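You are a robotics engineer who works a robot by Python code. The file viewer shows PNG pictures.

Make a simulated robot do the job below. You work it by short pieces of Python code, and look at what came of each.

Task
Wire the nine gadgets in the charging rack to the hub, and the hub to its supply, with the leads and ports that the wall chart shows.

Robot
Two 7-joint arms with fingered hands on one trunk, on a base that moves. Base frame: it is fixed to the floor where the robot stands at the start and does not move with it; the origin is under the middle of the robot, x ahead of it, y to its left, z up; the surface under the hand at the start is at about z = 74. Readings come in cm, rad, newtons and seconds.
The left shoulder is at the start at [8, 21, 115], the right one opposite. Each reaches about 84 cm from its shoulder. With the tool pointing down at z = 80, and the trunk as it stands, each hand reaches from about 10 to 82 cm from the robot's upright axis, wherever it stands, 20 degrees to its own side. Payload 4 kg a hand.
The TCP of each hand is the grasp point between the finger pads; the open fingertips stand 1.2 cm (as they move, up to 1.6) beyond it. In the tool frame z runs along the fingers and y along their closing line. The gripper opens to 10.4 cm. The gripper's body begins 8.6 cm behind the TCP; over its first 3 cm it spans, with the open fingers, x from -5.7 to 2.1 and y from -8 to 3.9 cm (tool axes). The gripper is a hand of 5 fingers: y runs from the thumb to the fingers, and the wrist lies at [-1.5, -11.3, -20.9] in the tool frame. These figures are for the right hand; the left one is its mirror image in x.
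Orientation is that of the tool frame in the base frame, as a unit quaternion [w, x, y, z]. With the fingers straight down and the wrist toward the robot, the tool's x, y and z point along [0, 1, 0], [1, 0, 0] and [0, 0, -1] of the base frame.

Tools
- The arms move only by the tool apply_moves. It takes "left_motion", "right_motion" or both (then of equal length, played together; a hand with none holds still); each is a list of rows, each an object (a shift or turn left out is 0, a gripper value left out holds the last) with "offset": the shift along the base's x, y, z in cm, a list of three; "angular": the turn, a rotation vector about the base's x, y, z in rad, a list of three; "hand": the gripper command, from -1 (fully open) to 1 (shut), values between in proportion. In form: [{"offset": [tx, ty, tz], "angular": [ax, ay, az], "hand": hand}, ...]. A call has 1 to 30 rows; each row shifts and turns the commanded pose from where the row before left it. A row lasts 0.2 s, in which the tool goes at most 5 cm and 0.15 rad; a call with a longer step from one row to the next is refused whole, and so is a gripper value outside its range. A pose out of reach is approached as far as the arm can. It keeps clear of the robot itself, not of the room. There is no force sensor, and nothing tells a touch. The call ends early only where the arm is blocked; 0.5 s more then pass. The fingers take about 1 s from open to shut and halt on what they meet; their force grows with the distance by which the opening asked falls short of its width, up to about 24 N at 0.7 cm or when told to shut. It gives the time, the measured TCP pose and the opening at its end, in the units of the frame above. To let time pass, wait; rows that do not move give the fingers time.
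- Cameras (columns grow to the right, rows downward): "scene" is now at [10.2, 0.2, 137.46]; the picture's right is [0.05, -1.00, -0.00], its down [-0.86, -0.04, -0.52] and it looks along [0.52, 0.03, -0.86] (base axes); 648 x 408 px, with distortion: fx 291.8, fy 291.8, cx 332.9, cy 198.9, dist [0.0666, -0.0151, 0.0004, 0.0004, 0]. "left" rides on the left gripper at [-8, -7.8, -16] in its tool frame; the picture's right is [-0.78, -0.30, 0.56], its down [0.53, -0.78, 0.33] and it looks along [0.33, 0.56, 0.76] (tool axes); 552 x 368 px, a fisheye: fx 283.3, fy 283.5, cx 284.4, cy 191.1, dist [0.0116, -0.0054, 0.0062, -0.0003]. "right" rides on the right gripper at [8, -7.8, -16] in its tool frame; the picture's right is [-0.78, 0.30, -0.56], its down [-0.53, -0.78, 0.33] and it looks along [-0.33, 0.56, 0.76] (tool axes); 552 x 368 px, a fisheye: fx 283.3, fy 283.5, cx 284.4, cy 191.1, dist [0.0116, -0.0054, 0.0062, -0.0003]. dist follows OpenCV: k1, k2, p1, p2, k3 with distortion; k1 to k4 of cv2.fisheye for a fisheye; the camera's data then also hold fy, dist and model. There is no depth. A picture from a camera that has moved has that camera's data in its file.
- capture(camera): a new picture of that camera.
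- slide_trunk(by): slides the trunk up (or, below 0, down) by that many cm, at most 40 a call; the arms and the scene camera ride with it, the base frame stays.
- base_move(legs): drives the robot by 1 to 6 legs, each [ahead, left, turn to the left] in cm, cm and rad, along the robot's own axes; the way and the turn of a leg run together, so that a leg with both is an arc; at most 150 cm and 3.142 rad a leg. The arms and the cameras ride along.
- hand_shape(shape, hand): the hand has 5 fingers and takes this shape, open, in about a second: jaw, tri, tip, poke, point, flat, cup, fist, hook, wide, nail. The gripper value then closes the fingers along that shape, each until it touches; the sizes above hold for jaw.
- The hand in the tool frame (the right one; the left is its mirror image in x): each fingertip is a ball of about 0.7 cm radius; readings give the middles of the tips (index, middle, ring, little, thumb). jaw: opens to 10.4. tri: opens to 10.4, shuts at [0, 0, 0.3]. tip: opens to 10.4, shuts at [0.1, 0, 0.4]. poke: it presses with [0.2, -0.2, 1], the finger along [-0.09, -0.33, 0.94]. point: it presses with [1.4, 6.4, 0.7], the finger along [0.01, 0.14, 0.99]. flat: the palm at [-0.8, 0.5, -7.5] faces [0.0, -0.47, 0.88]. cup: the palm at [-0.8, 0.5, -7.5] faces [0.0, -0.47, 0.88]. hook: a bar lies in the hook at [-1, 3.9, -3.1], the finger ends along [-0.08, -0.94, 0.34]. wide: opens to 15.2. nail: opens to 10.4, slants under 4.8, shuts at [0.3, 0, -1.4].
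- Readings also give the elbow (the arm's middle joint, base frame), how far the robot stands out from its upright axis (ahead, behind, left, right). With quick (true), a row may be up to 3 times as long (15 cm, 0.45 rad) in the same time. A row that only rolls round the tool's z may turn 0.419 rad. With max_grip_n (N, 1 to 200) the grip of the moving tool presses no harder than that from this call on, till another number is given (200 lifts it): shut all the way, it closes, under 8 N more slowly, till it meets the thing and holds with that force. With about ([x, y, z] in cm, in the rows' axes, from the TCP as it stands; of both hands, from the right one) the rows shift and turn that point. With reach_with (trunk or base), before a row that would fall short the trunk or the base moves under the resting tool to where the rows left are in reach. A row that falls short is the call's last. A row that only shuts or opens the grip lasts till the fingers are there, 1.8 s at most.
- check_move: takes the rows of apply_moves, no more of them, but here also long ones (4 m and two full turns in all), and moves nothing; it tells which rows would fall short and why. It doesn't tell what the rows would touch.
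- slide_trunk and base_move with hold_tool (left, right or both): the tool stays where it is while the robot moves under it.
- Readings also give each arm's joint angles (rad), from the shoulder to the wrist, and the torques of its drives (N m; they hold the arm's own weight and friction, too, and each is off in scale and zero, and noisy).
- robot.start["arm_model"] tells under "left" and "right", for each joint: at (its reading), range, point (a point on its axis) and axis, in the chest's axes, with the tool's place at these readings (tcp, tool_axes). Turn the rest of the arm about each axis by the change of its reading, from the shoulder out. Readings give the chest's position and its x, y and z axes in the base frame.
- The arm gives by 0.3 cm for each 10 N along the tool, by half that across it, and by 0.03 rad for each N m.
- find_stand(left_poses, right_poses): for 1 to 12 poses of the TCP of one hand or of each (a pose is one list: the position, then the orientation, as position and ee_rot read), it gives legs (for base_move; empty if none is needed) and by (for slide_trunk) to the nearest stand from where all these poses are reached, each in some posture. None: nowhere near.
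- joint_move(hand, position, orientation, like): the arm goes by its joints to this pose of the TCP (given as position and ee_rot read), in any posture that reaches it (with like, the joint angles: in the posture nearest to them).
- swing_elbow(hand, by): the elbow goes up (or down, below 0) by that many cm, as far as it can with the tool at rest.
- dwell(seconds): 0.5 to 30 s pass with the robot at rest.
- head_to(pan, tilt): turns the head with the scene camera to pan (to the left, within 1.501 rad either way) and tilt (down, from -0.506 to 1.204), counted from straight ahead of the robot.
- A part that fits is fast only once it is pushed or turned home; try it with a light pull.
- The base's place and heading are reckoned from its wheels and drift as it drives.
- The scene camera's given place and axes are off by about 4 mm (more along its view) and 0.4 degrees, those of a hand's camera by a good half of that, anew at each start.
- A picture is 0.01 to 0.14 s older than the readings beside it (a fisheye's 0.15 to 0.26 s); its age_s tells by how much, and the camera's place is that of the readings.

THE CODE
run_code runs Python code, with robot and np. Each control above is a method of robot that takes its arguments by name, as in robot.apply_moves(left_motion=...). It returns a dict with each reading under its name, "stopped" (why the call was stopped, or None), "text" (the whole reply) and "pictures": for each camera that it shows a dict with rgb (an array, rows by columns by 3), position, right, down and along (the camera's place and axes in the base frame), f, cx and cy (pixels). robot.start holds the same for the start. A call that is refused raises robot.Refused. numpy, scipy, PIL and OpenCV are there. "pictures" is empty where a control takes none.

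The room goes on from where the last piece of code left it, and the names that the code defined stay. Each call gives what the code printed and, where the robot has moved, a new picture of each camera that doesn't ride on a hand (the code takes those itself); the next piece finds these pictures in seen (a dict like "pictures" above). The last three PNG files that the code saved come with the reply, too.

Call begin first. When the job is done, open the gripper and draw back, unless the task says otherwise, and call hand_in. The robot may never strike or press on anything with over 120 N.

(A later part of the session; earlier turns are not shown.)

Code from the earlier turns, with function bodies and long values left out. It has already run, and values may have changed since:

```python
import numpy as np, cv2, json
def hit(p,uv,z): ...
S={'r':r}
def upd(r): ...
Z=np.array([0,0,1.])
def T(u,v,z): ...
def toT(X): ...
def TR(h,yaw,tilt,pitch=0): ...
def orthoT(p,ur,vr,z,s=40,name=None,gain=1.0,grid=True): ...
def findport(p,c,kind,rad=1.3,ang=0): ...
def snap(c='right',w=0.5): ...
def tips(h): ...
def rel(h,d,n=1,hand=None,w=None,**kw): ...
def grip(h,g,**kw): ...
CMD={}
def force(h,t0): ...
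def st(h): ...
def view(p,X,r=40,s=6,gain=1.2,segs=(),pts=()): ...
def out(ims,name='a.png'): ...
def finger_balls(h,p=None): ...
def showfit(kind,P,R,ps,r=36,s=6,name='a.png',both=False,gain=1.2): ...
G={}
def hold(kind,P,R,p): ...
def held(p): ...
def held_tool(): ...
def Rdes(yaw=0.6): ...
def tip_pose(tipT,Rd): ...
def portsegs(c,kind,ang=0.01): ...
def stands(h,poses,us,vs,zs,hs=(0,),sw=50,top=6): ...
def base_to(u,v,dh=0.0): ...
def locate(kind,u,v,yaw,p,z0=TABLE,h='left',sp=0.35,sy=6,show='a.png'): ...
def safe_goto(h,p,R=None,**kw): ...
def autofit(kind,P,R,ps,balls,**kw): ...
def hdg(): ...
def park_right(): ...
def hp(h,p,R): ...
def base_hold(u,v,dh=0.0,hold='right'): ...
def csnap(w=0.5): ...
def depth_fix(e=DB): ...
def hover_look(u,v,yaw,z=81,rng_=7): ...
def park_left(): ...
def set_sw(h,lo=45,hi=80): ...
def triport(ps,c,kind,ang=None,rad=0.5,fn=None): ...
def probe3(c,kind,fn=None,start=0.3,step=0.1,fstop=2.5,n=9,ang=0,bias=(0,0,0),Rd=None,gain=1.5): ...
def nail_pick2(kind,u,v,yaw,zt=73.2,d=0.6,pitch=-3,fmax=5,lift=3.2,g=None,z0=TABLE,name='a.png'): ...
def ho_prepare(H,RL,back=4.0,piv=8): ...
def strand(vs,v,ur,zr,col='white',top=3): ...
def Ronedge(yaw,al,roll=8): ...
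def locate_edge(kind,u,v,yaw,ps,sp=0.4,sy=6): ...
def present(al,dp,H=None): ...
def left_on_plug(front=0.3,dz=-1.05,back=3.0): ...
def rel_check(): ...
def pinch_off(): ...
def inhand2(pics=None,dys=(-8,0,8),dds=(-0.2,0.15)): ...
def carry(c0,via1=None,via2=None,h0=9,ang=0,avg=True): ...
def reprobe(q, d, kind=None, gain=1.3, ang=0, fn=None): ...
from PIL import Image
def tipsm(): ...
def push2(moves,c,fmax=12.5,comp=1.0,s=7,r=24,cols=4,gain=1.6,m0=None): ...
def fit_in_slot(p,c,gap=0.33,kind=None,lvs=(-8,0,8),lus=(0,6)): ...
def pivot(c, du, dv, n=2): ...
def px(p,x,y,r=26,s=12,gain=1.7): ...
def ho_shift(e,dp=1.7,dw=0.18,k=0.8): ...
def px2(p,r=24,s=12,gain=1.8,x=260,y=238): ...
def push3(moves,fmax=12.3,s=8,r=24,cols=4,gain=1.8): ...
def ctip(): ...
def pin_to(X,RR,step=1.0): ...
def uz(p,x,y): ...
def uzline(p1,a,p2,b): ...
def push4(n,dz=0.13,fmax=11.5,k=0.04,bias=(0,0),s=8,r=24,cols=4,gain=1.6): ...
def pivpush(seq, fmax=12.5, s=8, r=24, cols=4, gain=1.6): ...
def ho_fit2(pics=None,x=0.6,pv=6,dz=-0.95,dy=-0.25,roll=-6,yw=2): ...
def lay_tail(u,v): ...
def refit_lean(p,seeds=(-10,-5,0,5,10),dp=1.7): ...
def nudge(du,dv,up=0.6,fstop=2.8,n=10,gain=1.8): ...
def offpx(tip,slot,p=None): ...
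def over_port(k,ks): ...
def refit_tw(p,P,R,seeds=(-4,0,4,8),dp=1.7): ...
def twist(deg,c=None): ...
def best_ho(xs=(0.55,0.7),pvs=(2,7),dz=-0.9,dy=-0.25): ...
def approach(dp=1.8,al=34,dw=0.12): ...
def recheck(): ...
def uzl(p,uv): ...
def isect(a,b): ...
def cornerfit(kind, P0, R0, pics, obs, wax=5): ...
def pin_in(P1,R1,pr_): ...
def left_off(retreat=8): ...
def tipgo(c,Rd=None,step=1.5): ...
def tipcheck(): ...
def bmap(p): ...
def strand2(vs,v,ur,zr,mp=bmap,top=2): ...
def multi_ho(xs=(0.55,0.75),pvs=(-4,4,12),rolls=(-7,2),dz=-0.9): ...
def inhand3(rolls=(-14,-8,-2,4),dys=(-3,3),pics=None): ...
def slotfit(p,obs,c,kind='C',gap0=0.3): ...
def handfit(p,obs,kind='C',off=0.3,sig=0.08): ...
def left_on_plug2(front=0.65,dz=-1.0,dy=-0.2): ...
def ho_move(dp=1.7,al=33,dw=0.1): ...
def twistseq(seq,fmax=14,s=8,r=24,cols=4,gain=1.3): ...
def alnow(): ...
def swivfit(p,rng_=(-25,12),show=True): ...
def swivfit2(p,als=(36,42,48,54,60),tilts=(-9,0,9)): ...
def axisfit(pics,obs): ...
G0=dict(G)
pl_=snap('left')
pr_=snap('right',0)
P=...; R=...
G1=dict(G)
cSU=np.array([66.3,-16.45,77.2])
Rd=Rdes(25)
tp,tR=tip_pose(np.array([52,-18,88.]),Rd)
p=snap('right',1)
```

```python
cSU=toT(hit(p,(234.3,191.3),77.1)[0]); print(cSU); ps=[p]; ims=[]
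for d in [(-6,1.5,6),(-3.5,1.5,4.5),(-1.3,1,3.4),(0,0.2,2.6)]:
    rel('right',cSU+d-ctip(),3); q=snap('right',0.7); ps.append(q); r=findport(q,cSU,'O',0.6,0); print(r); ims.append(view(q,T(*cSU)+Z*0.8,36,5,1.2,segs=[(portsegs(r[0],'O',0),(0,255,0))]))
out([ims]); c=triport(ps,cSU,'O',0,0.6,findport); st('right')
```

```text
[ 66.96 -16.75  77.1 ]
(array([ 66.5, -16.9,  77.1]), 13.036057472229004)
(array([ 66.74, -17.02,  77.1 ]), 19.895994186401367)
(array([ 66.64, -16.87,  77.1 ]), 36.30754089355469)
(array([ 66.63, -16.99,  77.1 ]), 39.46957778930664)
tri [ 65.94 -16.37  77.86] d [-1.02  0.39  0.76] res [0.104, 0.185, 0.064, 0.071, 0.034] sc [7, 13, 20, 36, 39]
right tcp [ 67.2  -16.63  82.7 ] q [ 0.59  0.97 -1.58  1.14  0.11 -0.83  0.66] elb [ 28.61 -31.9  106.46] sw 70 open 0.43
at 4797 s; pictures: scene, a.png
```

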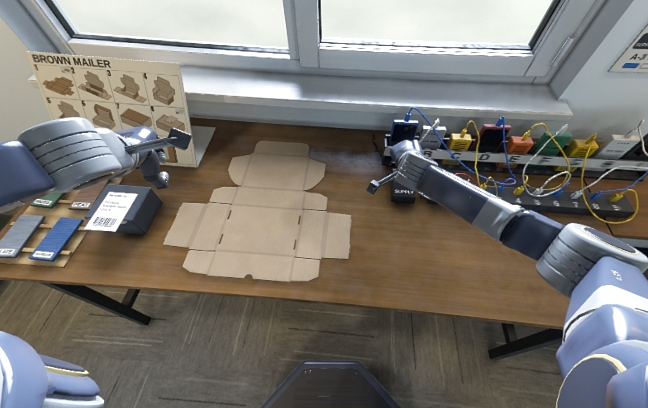

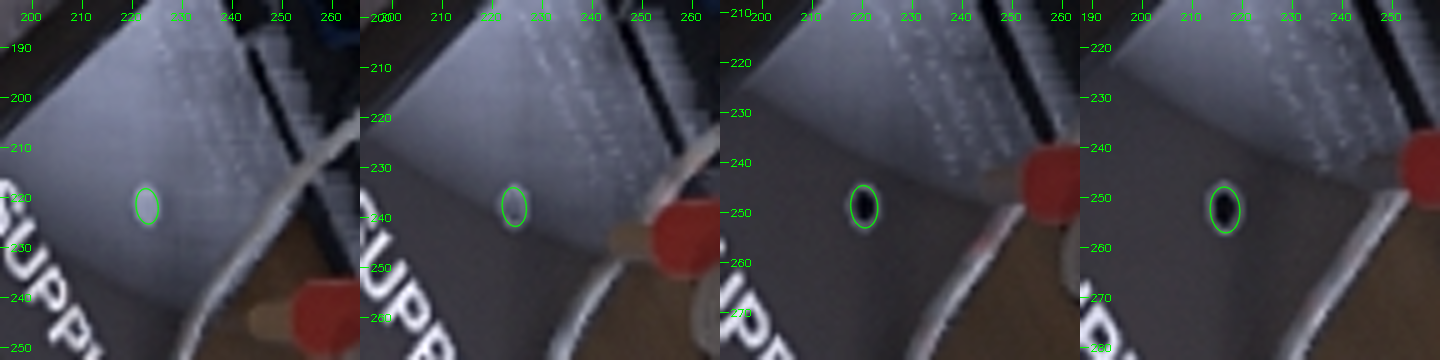

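```python
cSU=findport(ps[-1],np.array([66.36,-16.73,77.35]),'O',0.5,0)[0]; print(cSU); q=probe3(cSU,'O',fn=findport,Rd=Rd,start=0.35,n=9)
```

```text
[ 66.41 -16.8   77.35]
pic-CMD sd [0.03 0.04 0.05] local [-0.09  0.09  0.  ] 39 tilt [ 0.01  0.   -1.  ]
[[ 0.25  0.15  0.05 -0.05 -0.15 -0.25 -0.35 -0.45 -0.55]
 [-0.69  0.23  0.2  -0.81 -0.35  0.06  0.72  1.4   2.45]]
at 4815 s; pictures: scene, a.png
```

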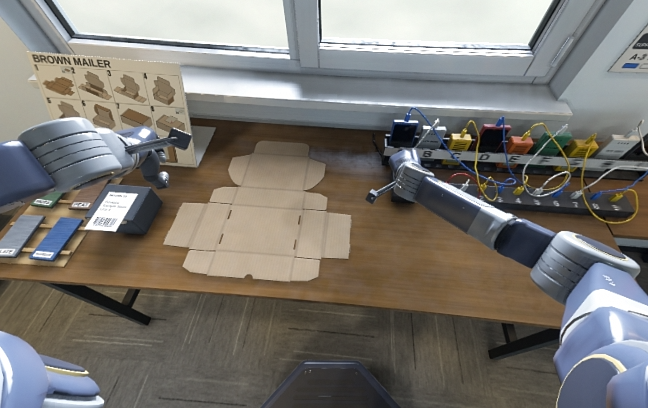

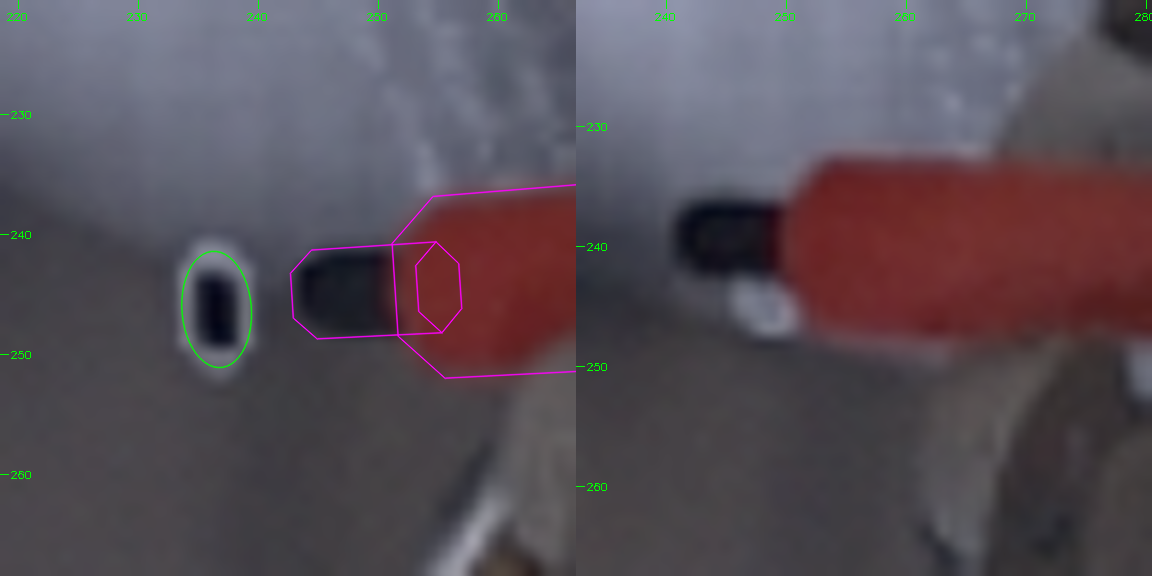

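```python
a=S['last']; print(force('right',S['t0']),S['r']['right_fingertips'][::4]); rel('right',(0,0,0.6)); b=csnap(1); c_=csnap(1); print(S['r']['right_fingertips'][::4],S['r']['right_opening'])
out([[px(x,266,242,34,7,1.5) for x in (S['ref'],a)],[px(x,266,242,34,7,1.5) for x in (b,c_)]]); Image.fromarray(c_['rgb']).resize((1104,736),Image.LANCZOS).save('b.png')
```

```text
[ 1.27 -0.11  2.45] [[0.18, 0.4, 0.41], [-0.1, -1.28, 0.23]]
[[0.18, 0.33, 0.44], [-0.25, -0.64, 0.3]] 0.02
at 4820 s; pictures: scene, a.png, b.png
```

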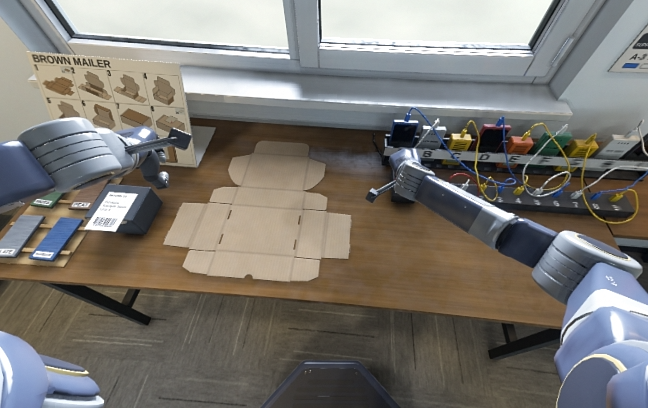

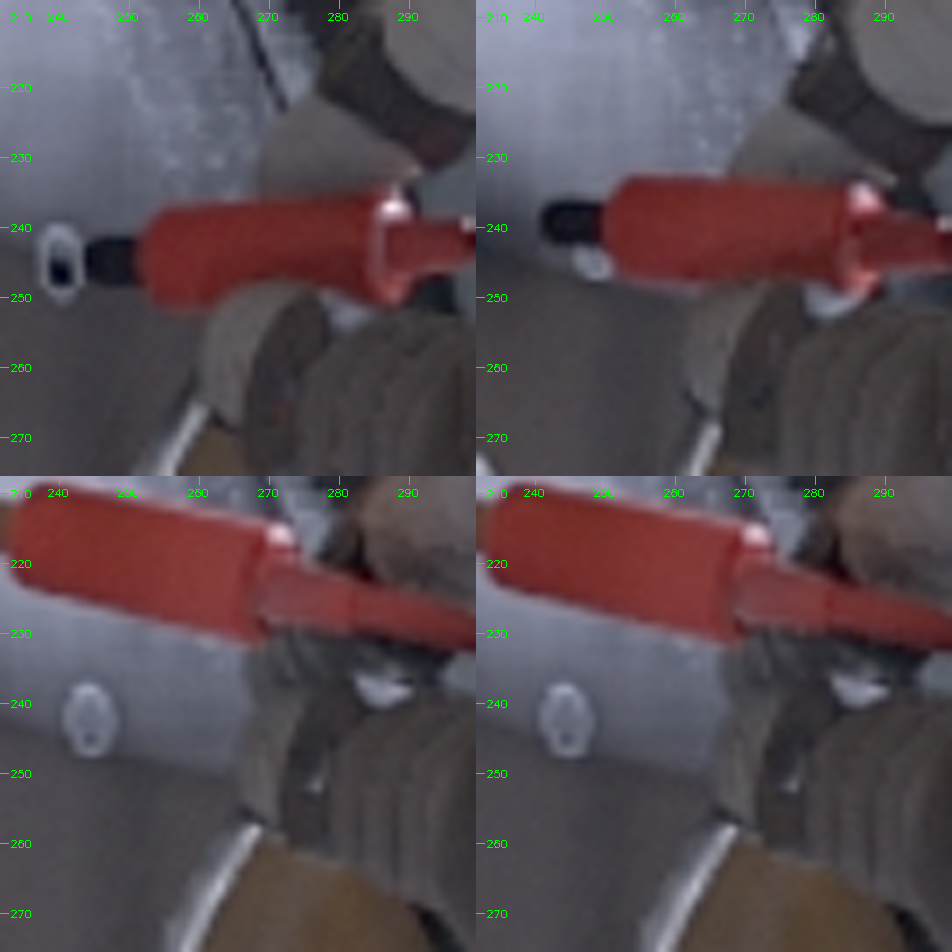

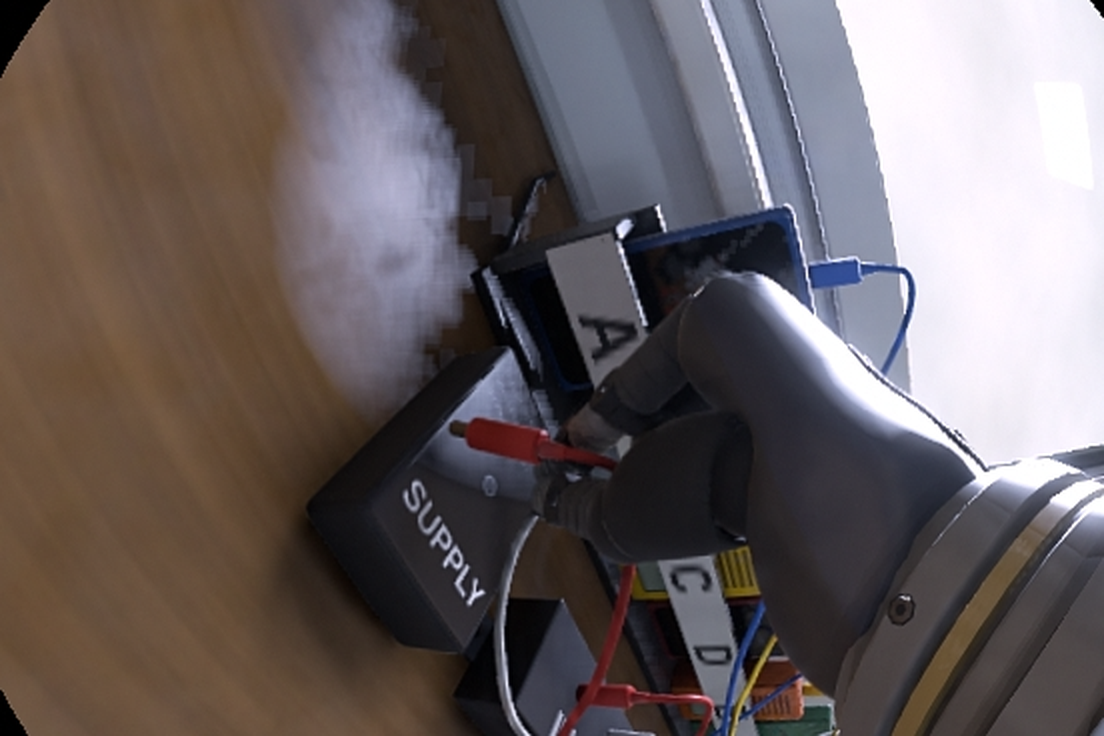

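```python
ims=[]
for d in [(0,0,1.5),(-4,0.5,0.5),(-5,1,0),(-6,1,0)]:
    rel('right',d,max(2,int(np.linalg.norm(d)/0.8))); q=snap('right'); ims.append(px(q,262,235,80,2.5,1.3) if False else cv2.resize(q['rgb'][150:330,170:350],(540,540),interpolation=cv2.INTER_CUBIC))
out([ims[:2],ims[2:]]); print(toT(CMD['right'][0]))
```

```text
[ 51.42 -14.09  82.3 ]
at 4831 s; pictures: scene, a.png
```

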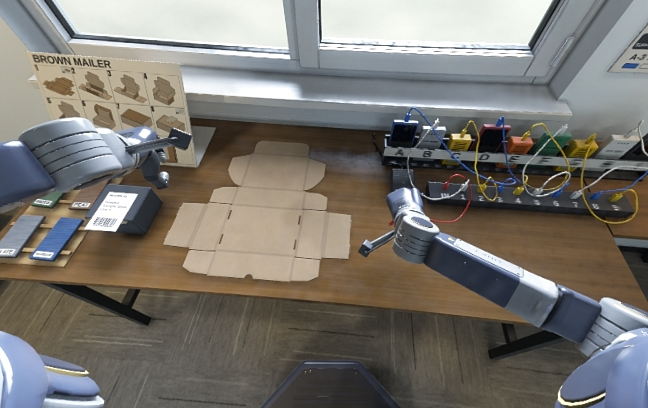

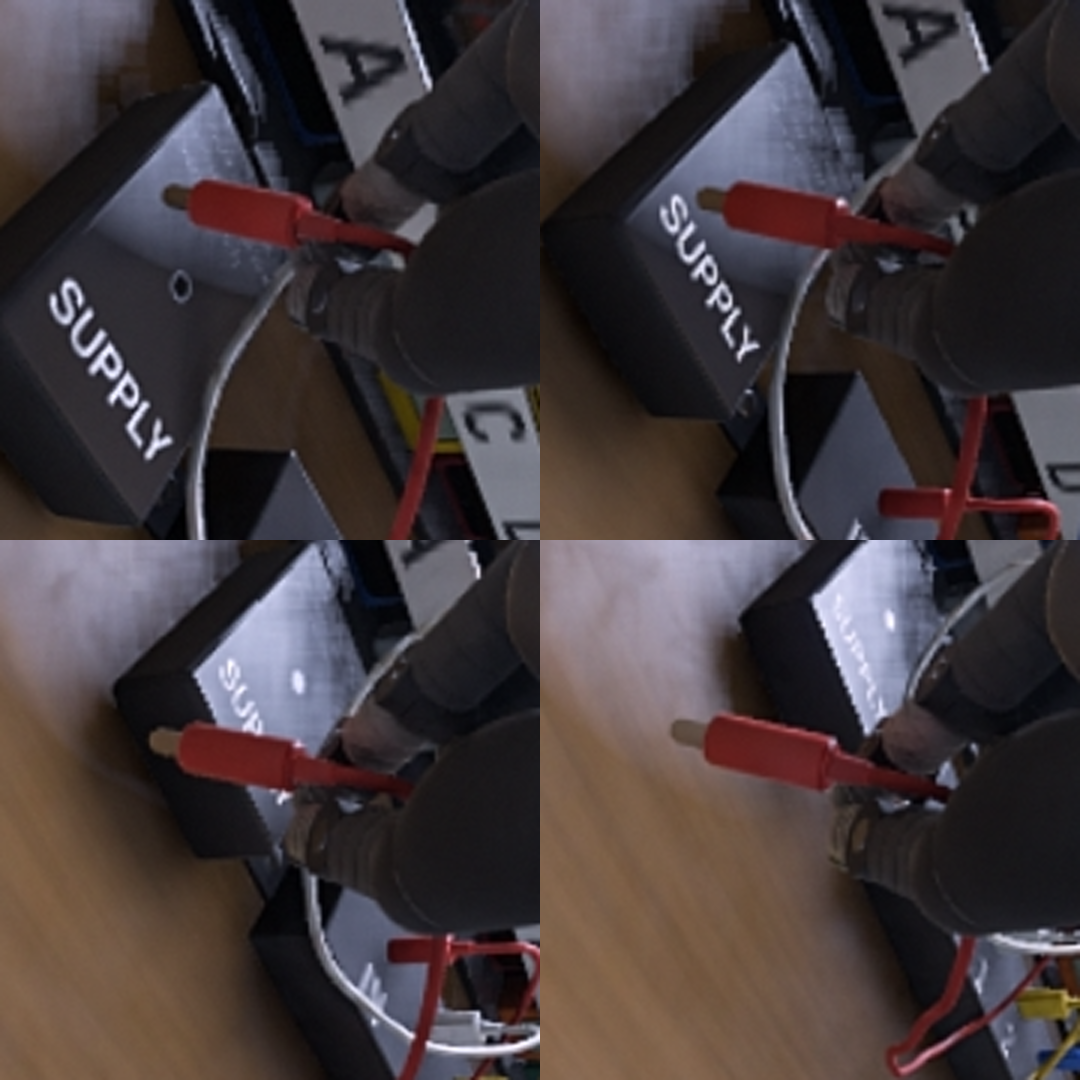

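```python
ims=[]
for x in [(49,-8,80),(49,-9,77.8),(49,-11,76.8),(49,-13.5,76.2)]:
    safe_goto('right',T(*x),step=0.8); q=snap('right'); ims.append(cv2.resize(q['rgb'][150:330,170:350],(540,540),interpolation=cv2.INTER_CUBIC))
out([ims[:2],ims[2:]]); print(tips('right')); hp('right',*CMD['right'])
```

```text
[[ 49.52 -13.41  75.71]
 [ 48.65 -14.01  75.89]]
right {'lit': [52, -15, 83], 'litk': [51, -14, 87], 'idxk': [51, -8, 83], 'thb': [44, -9, 81], 'wrist': [33, -10, 94], 'cam': [35, -1, 86]}
at 4842 s; pictures: scene, a.png
```

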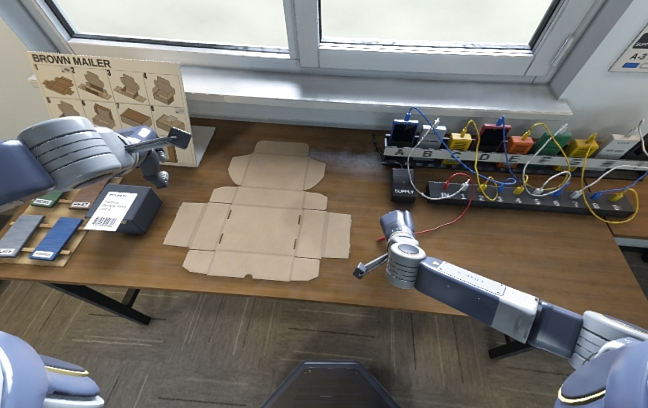

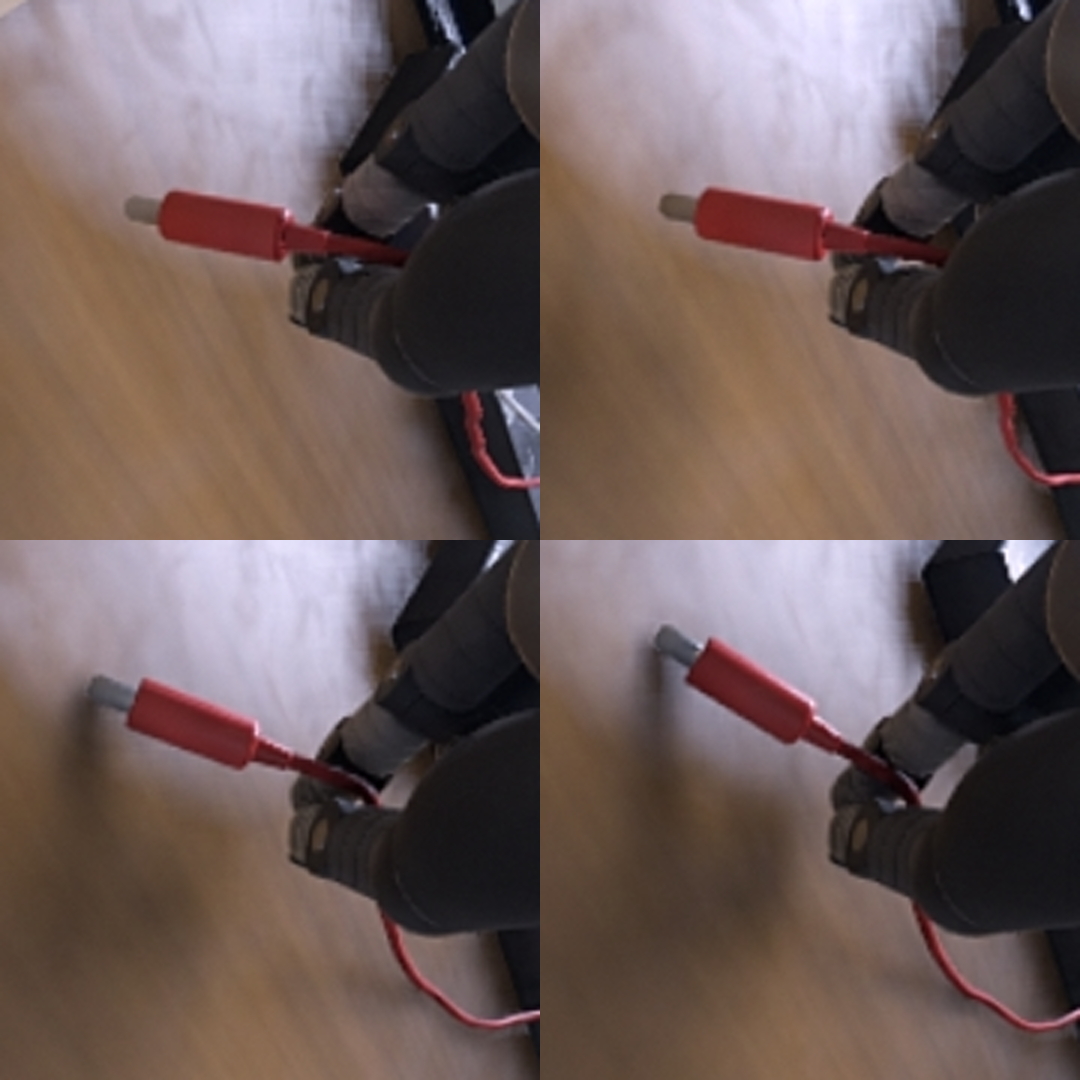

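```python
ims=[]; rel('right',(0,-0.5,0.6)); grip('right',0.3,max_grip_n=200); q=snap('right'); ims.append(cv2.resize(q['rgb'][130:330,150:350],(600,600),interpolation=cv2.INTER_CUBIC))
rel('right',(-1,0.5,3),4); q=snap('right'); ims.append(cv2.resize(q['rgb'][130:330,150:350],(600,600),interpolation=cv2.INTER_CUBIC)); out(ims)
```

```text
at 4847 s; pictures: scene, a.png
```

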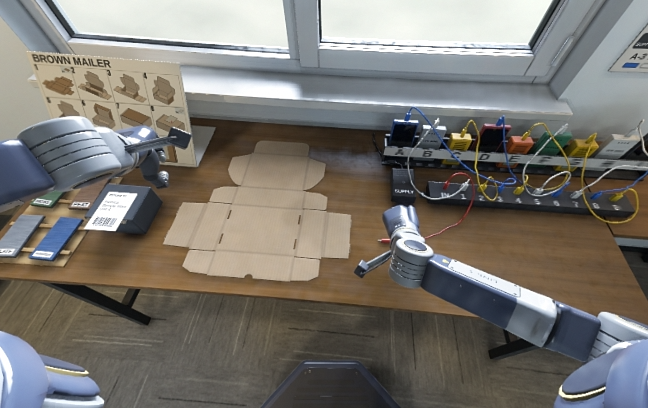

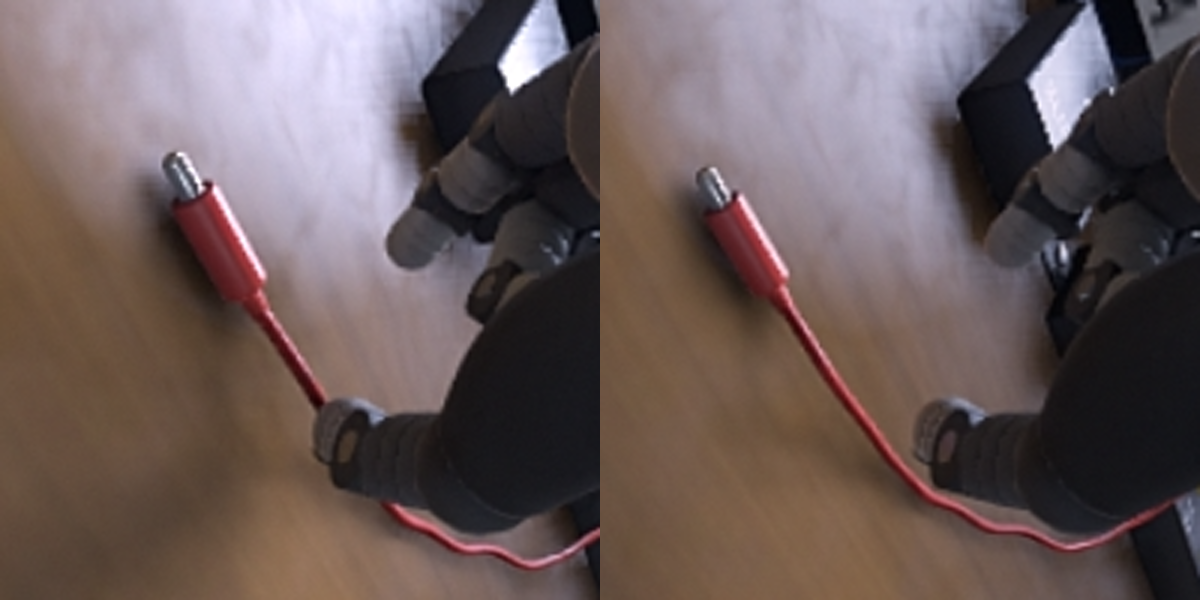

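```python
rel('right',(-1,0,12),5); park_right(); base_to(1,-20); p=snap('scene'); orthoT(p,(36,74),(-42,4),74.6,20,'c.png',gain=1.3)
```

```text
base (array([  0.58, -20.3 ]), np.float64(-0.010862327915529352))
at 4854 s; pictures: scene, c.png
```

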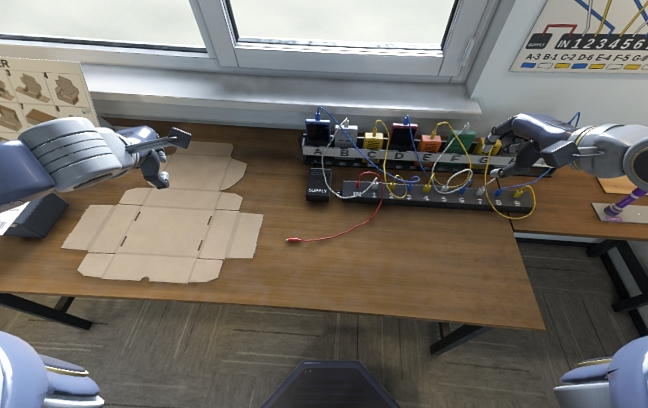

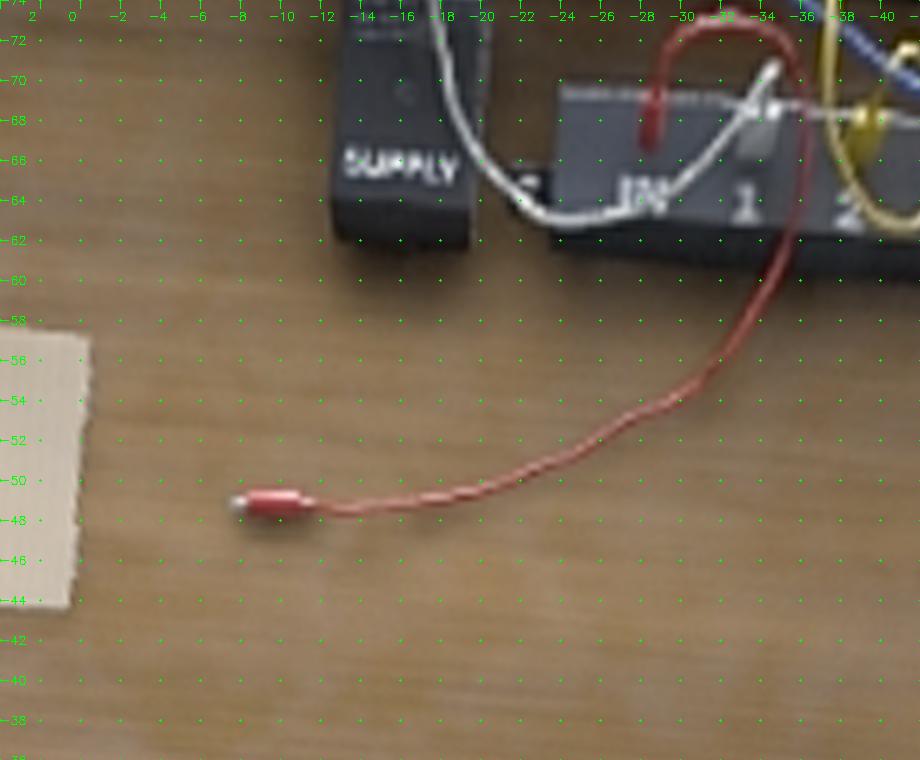

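```python
p=hover_look(48.0,-8.8,0); set_sw('left',45,70); p=snap('left'); L=locate('O',48.0,-8.8,0,p)
```

```text
left tcp [49.   -5.74 80.92] q [ 0.81  1.17 -2.12  1.74  0.26 -1.    1.56] elb [ 27.25  22.17 112.88] sw 91 open 2.62
left tcp [48.98 -5.73 80.94] q [ 0.99  0.84 -1.91  1.73  0.15 -1.07  1.14] elb [ 20.09  20.63 103.8 ] sw 63 open 2.62
plug at [47.81 -8.99 74.7 ] yaw 1.6 score 20.0
at 4860 s; pictures: scene, b.png, a.png
```

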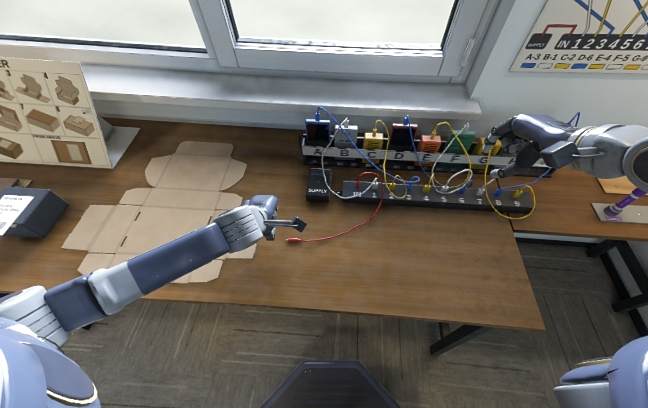

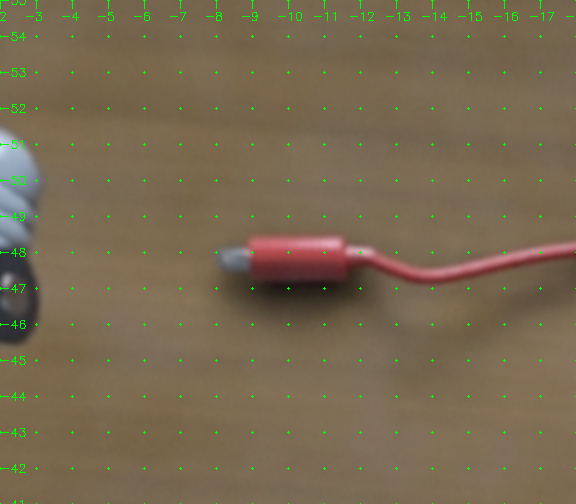

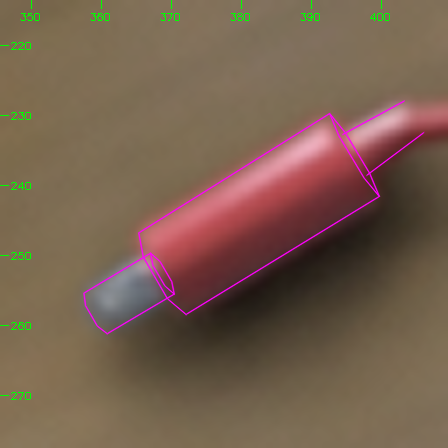

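```python
nail_pick2('O',*L,d=0.33); a=snap('left'); rel('left',(1,-1,4),4); b=snap('left'); print(S['r']['left_opening'],S['r']['left_fingertips'][::4]); out([px(q,290,232,40,6,1.2) for q in (a,b)],'b.png')
```

```text
plug at [47.61 -9.03 74.7 ] yaw 1.3 score 13.1
corr [-0.2  -0.03] touch: lag -0.06 0.18 [-0.82 -0.79  4.26] [74.91 74.86]
grip 0.81
lifted, opening 0.53
0.53 [[-0.47, 0.78, -1.38], [-0.17, -1.28, -1.64]]
at 4872 s; pictures: scene, a.png, b.png
```

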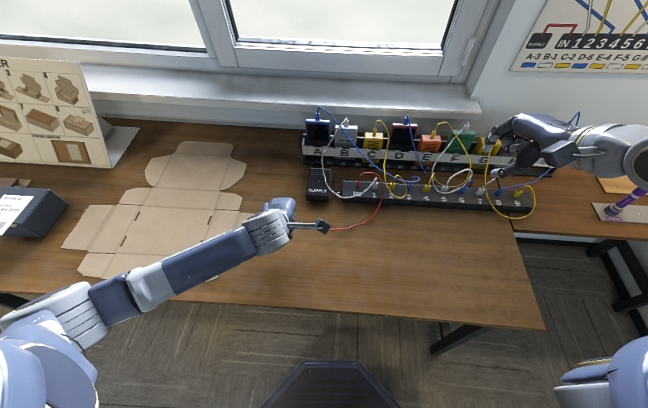

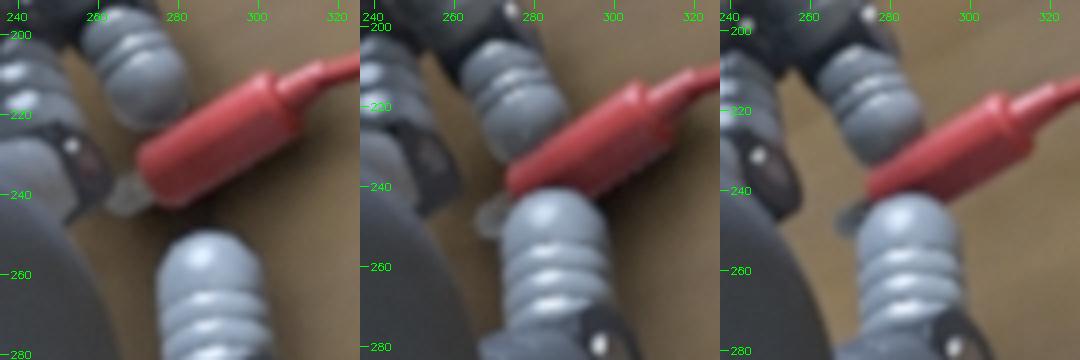

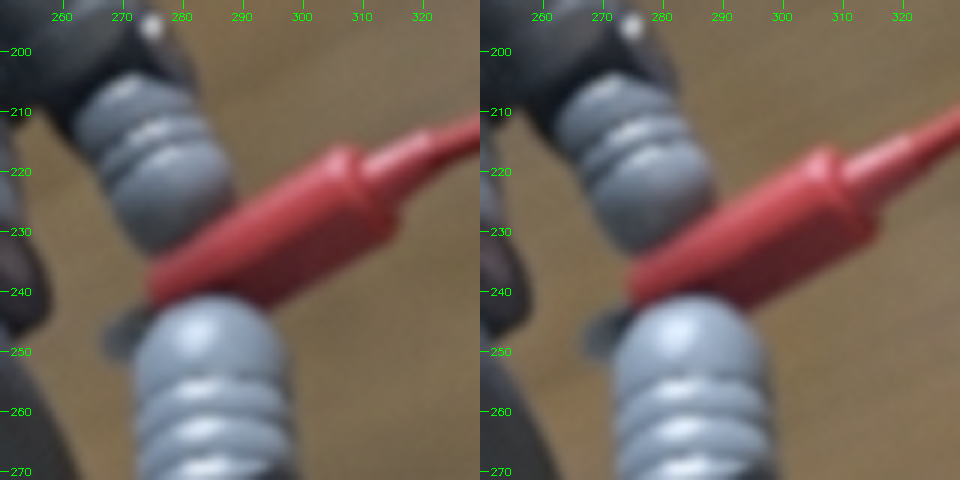

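```python
ho_prepare(T(50.5,-15,88),TR('left',hdg()-18,-10,-35))
```

```text
left tcp [ 50.39 -14.89  87.94] q [ 1.25  0.65 -2.11  1.8  -0.62 -0.55  1.47] elb [ 13.54  19.01 100.07] sw 50 open 0.49
right tcp [ 51.62 -19.71  90.38] q [ 0.46  0.98 -1.27  1.21  1.38 -1.28  1.41] elb [ 29.34 -54.14 106.58] sw 57 open 2.57
score 21.4 in left tool [ 0.41 -0.17 -0.86] rot [-5.99 -0.35  3.62] ax -0.20 open 0.49
a [ 0.36  0.92 -0.14]
right {'lit': [48, -25, 89], 'litk': [48, -29, 91], 'idxk': [55, -25, 92], 'thb': [52, -21, 97], 'wrist': [48, -31, 110], 'cam': [57, -24, 109]}
at 4880 s; pictures: scene, a.png
```

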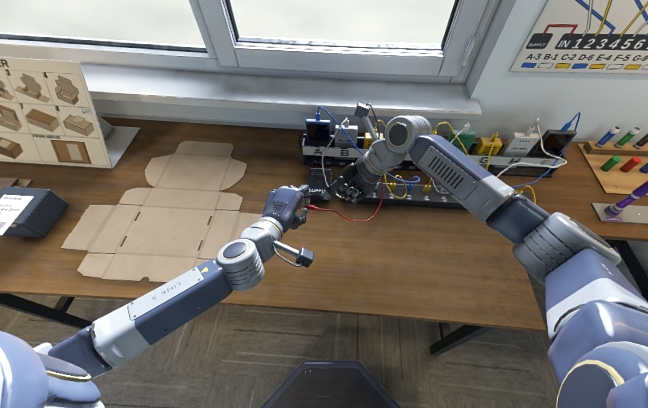

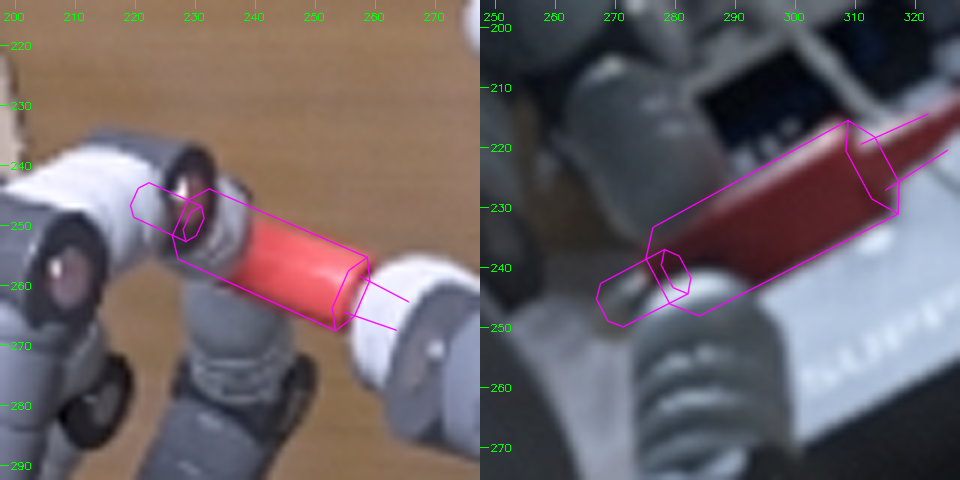

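```python
grip('right',0.42); e=approach(dp=1.85,al=32,dw=0.15); tipcheck()
```

```text
left opening 0.48
score 22.7 ax -0.10 PIN in plug frame [-1.73  0.08 -0.12] axis vs natural [ 0.98 -0.18 -0.11]
thumb in plug frame [-1.39  0.23 -2.51] index [-2.26 -0.39  1.91]
at 4886 s; pictures: scene, b.png, a.png
```

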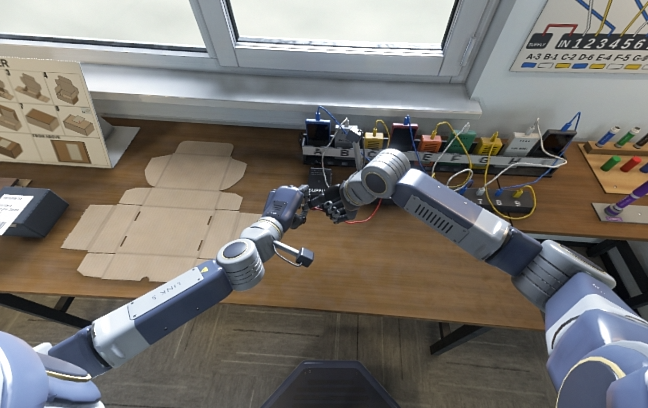

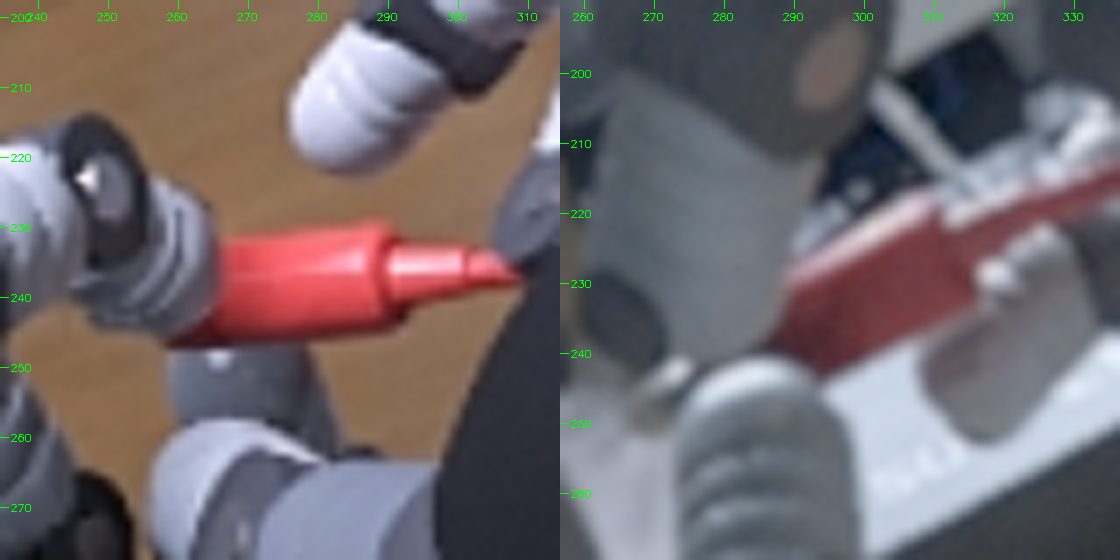

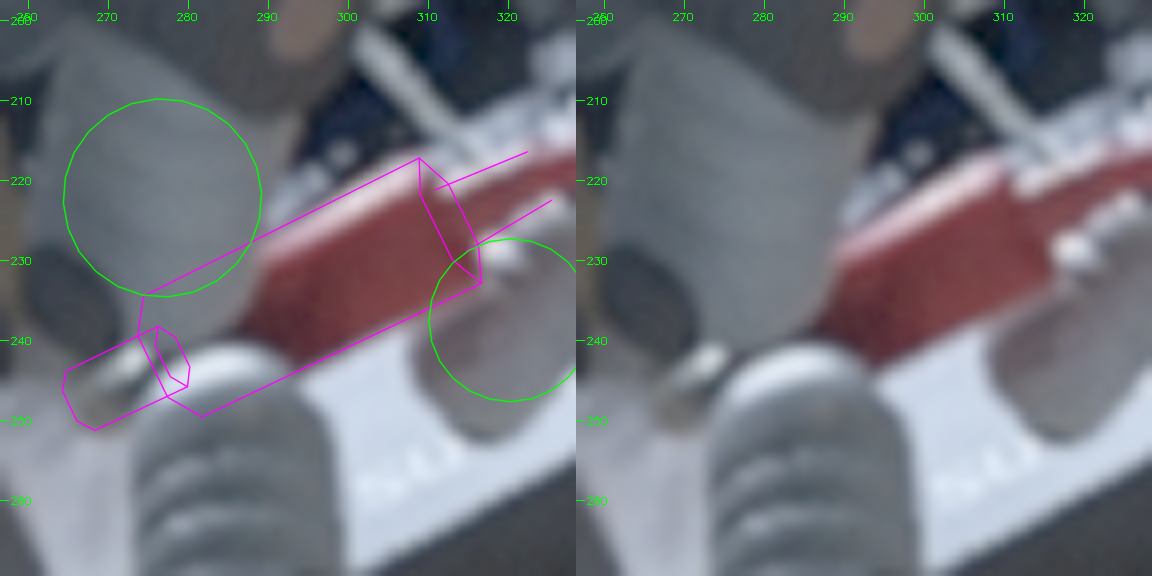

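```python
ho_shift(e,dp=1.93,dw=0.16); print(grip('right',1.0,max_grip_n=9)); a=snap('right'); b=snap('left',0); print(S['r']['right_fingertips'][::4],S['r']['left_opening']); out([px(a,275,238,40,7,1.1),px(b,297,230,40,7,1.8)],'b.png')
```

```text
0.35
[[0.19, 0.78, 0.54], [0.0, -1.19, 0.29]] 0.48
at 4891 s; pictures: scene, b.png
```

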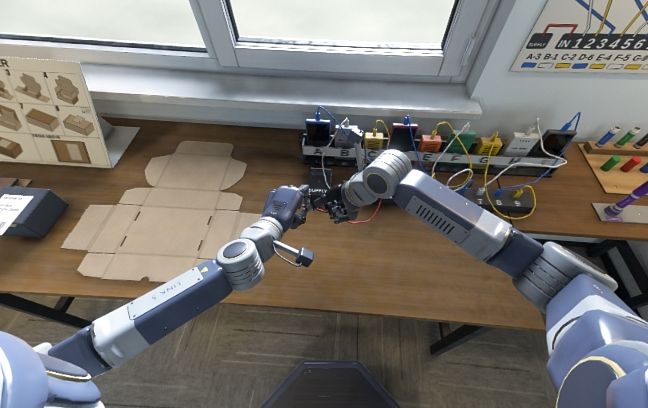

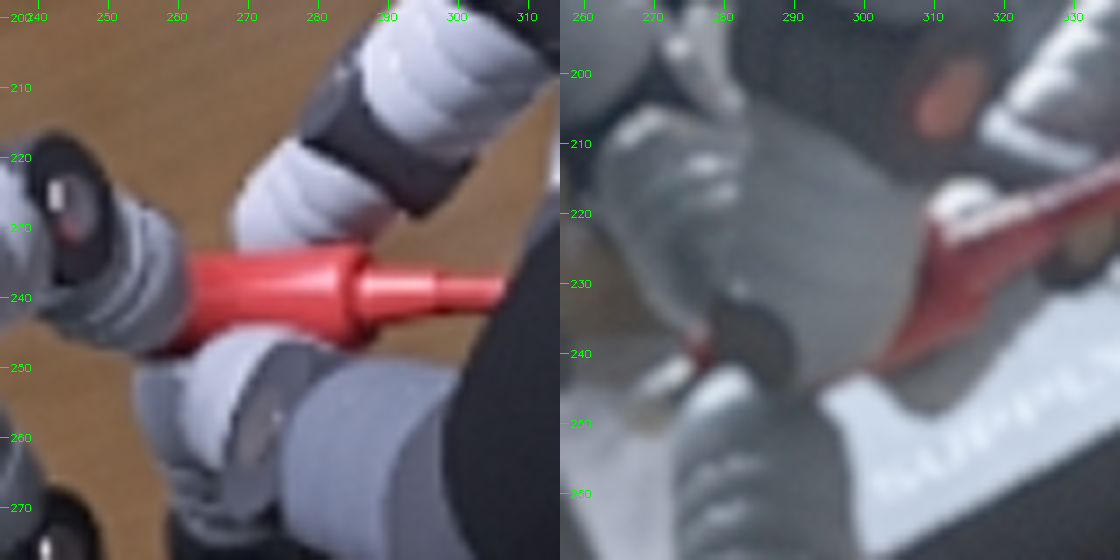

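```python
left_off(); upd(robot.dwell(seconds=1.5)); pl_=snap('left'); pr_=snap('right',0); print(S['r']['right_fingertips'][::4],S['r']['right_opening']); out([px(pr_,268,242,34,10,1.1),px(pl_,404,168,34,10,1.6)])
```

```text
0.34 [0.28, 0.65, 0.38] [-0.13, -1.31, 0.28]
[[0.28, 0.65, 0.38], [-0.13, -1.31, 0.28]] 0.32
at 4898 s; pictures: scene, a.png
```

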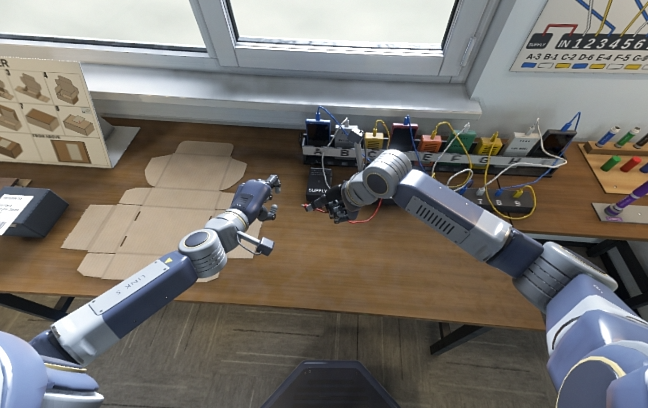

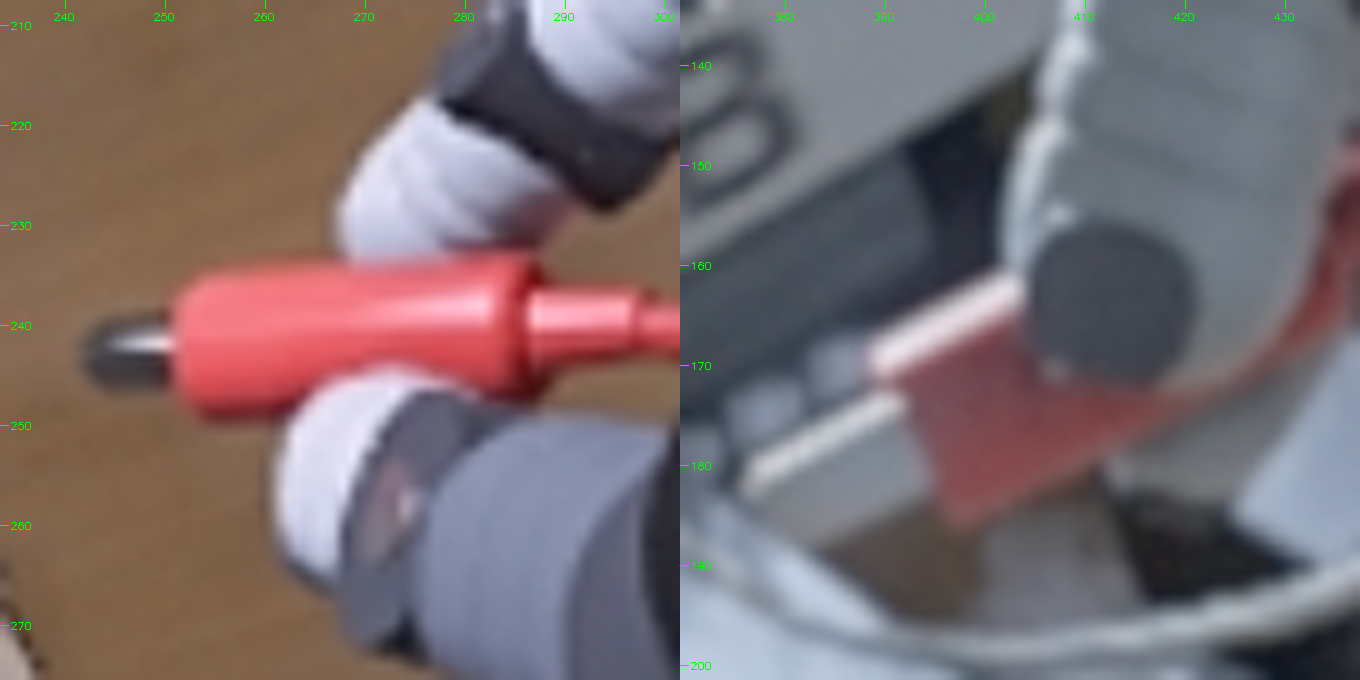

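```python
P,R=axisfit([pr_,pl_],[(0,0.92,(243.5,243)),(0,0,(253.8,242)),(0,-2.6,(285.7,239.8)),(1,0.92,(379,185)),(1,0,(393,177.3)),(1,-2.6,(431,158))])
P,R=autofit('O',P,R,[pr_,pl_],finger_balls('right'),sp=(0.04,0.04,0.02),sr=(0.1,0.7,1),pivot=(-1.0,0,0),rounds=((0.8,1.0),(0.8,0.4)),sax=0.08,N=300)
hold('O',P,R,pr_); print(np.linalg.norm(G['P']),alnow()); pinch_off(); showfit('O',P,R,[pr_,pl_],r=34,s=8,gain=1.3); G2=dict(G)
Pt,Rt=held_tool(); print('axis point at pinch, tool frame',Pt-1.8*Rt[:,0],Rt[:,0])
for nm,g in (('good(depth-fixed)',G0),('failed',G1)):
    G.update(g); Pt,Rt=held_tool(); print(nm,Pt-1.72*Rt[:,0],Rt[:,0])
G.update(G2)
```

```text
[-0.5 -0.1 -0.1  0.2  0.7 -0.2 -0.2  0.1 -0.3  0.6  0.5 -0.6 -0.2] [ 0.3  -0.18  0.28] [2.51 4.22]
autofit shift [-0.01 -0.   -0.01] rot [0.   0.05 1.36] ax -0.06 score 28.9
20.99161701124706 33.260237216625335
PIN in plug frame [-1.85  0.21 -0.02]
axis point at pinch, tool frame [0.05 0.07 0.54] [ 0.54 -0.19  0.82]
good(depth-fixed) [0.25 0.15 0.22] [ 0.55 -0.13  0.83]
failed [ 0.1  -0.15  0.41] [ 0.46 -0.14  0.87]
at 4898 s; pictures: a.png
```

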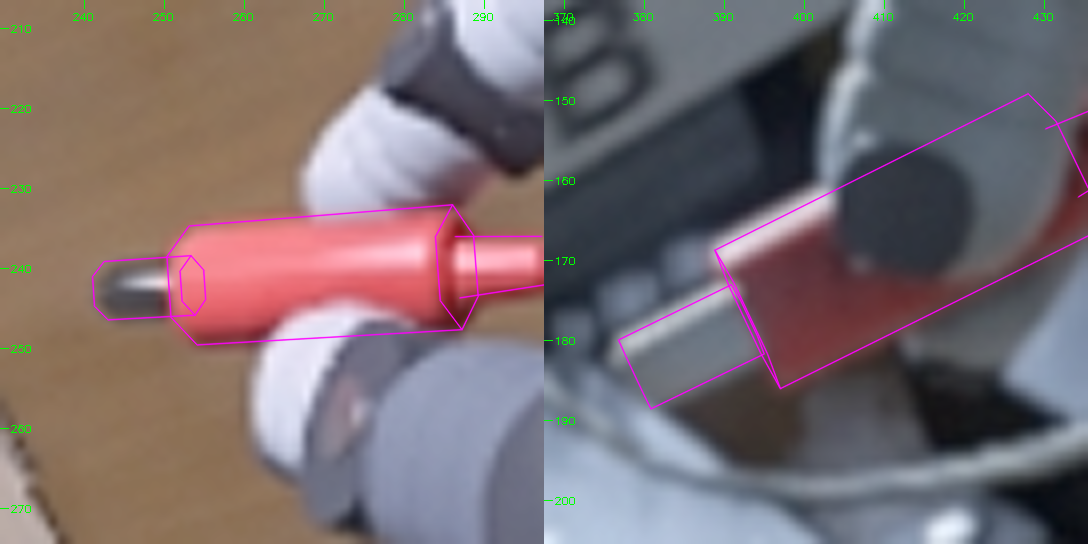

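```python
depth_fix(); rel('left',(-2,8,4),3); park_left(); rel('right',(0,-2,2),2); base_hold(1,4); set_sw('right'); Rd=Rdes(25)
tp,tR=tip_pose(np.array([52,-18,88.]),Rd); safe_goto('right',tp,tR,step=1.2,astep=0.06); set_sw('right'); tipgo([56,-16,84.],Rd); p=snap('right',1); showfit('O',*held(p),[p],r=34,s=9,both=False,gain=1.4); print(S['r']['right_fingertips'][::4],S['r']['right_opening']); Image.fromarray(p['rgb']).resize((1104,736),Image.LANCZOS).save('b.png')
```

```text
base (array([0.93, 4.33]), np.float64(-0.011862327915529353))
right tcp [ 49.01 -18.32  90.95] q [ 1.21  0.91 -1.38  1.52  1.33 -1.36  1.37] elb [ 14.77 -39.92 104.88] sw 56 open 0.32
right tcp [ 52.1  -17.78  91.04] q [ 1.    0.97 -1.89  1.92 -0.08 -1.27  0.73] elb [ 20.22 -39.14 107.05] sw 68 open 0.32
goto err right [ 0.17 -0.   -0.44]
[[0.28, 0.65, 0.38], [-0.21, -1.15, 0.27]] 0.32
at 4923 s; pictures: scene, a.png, b.png
```

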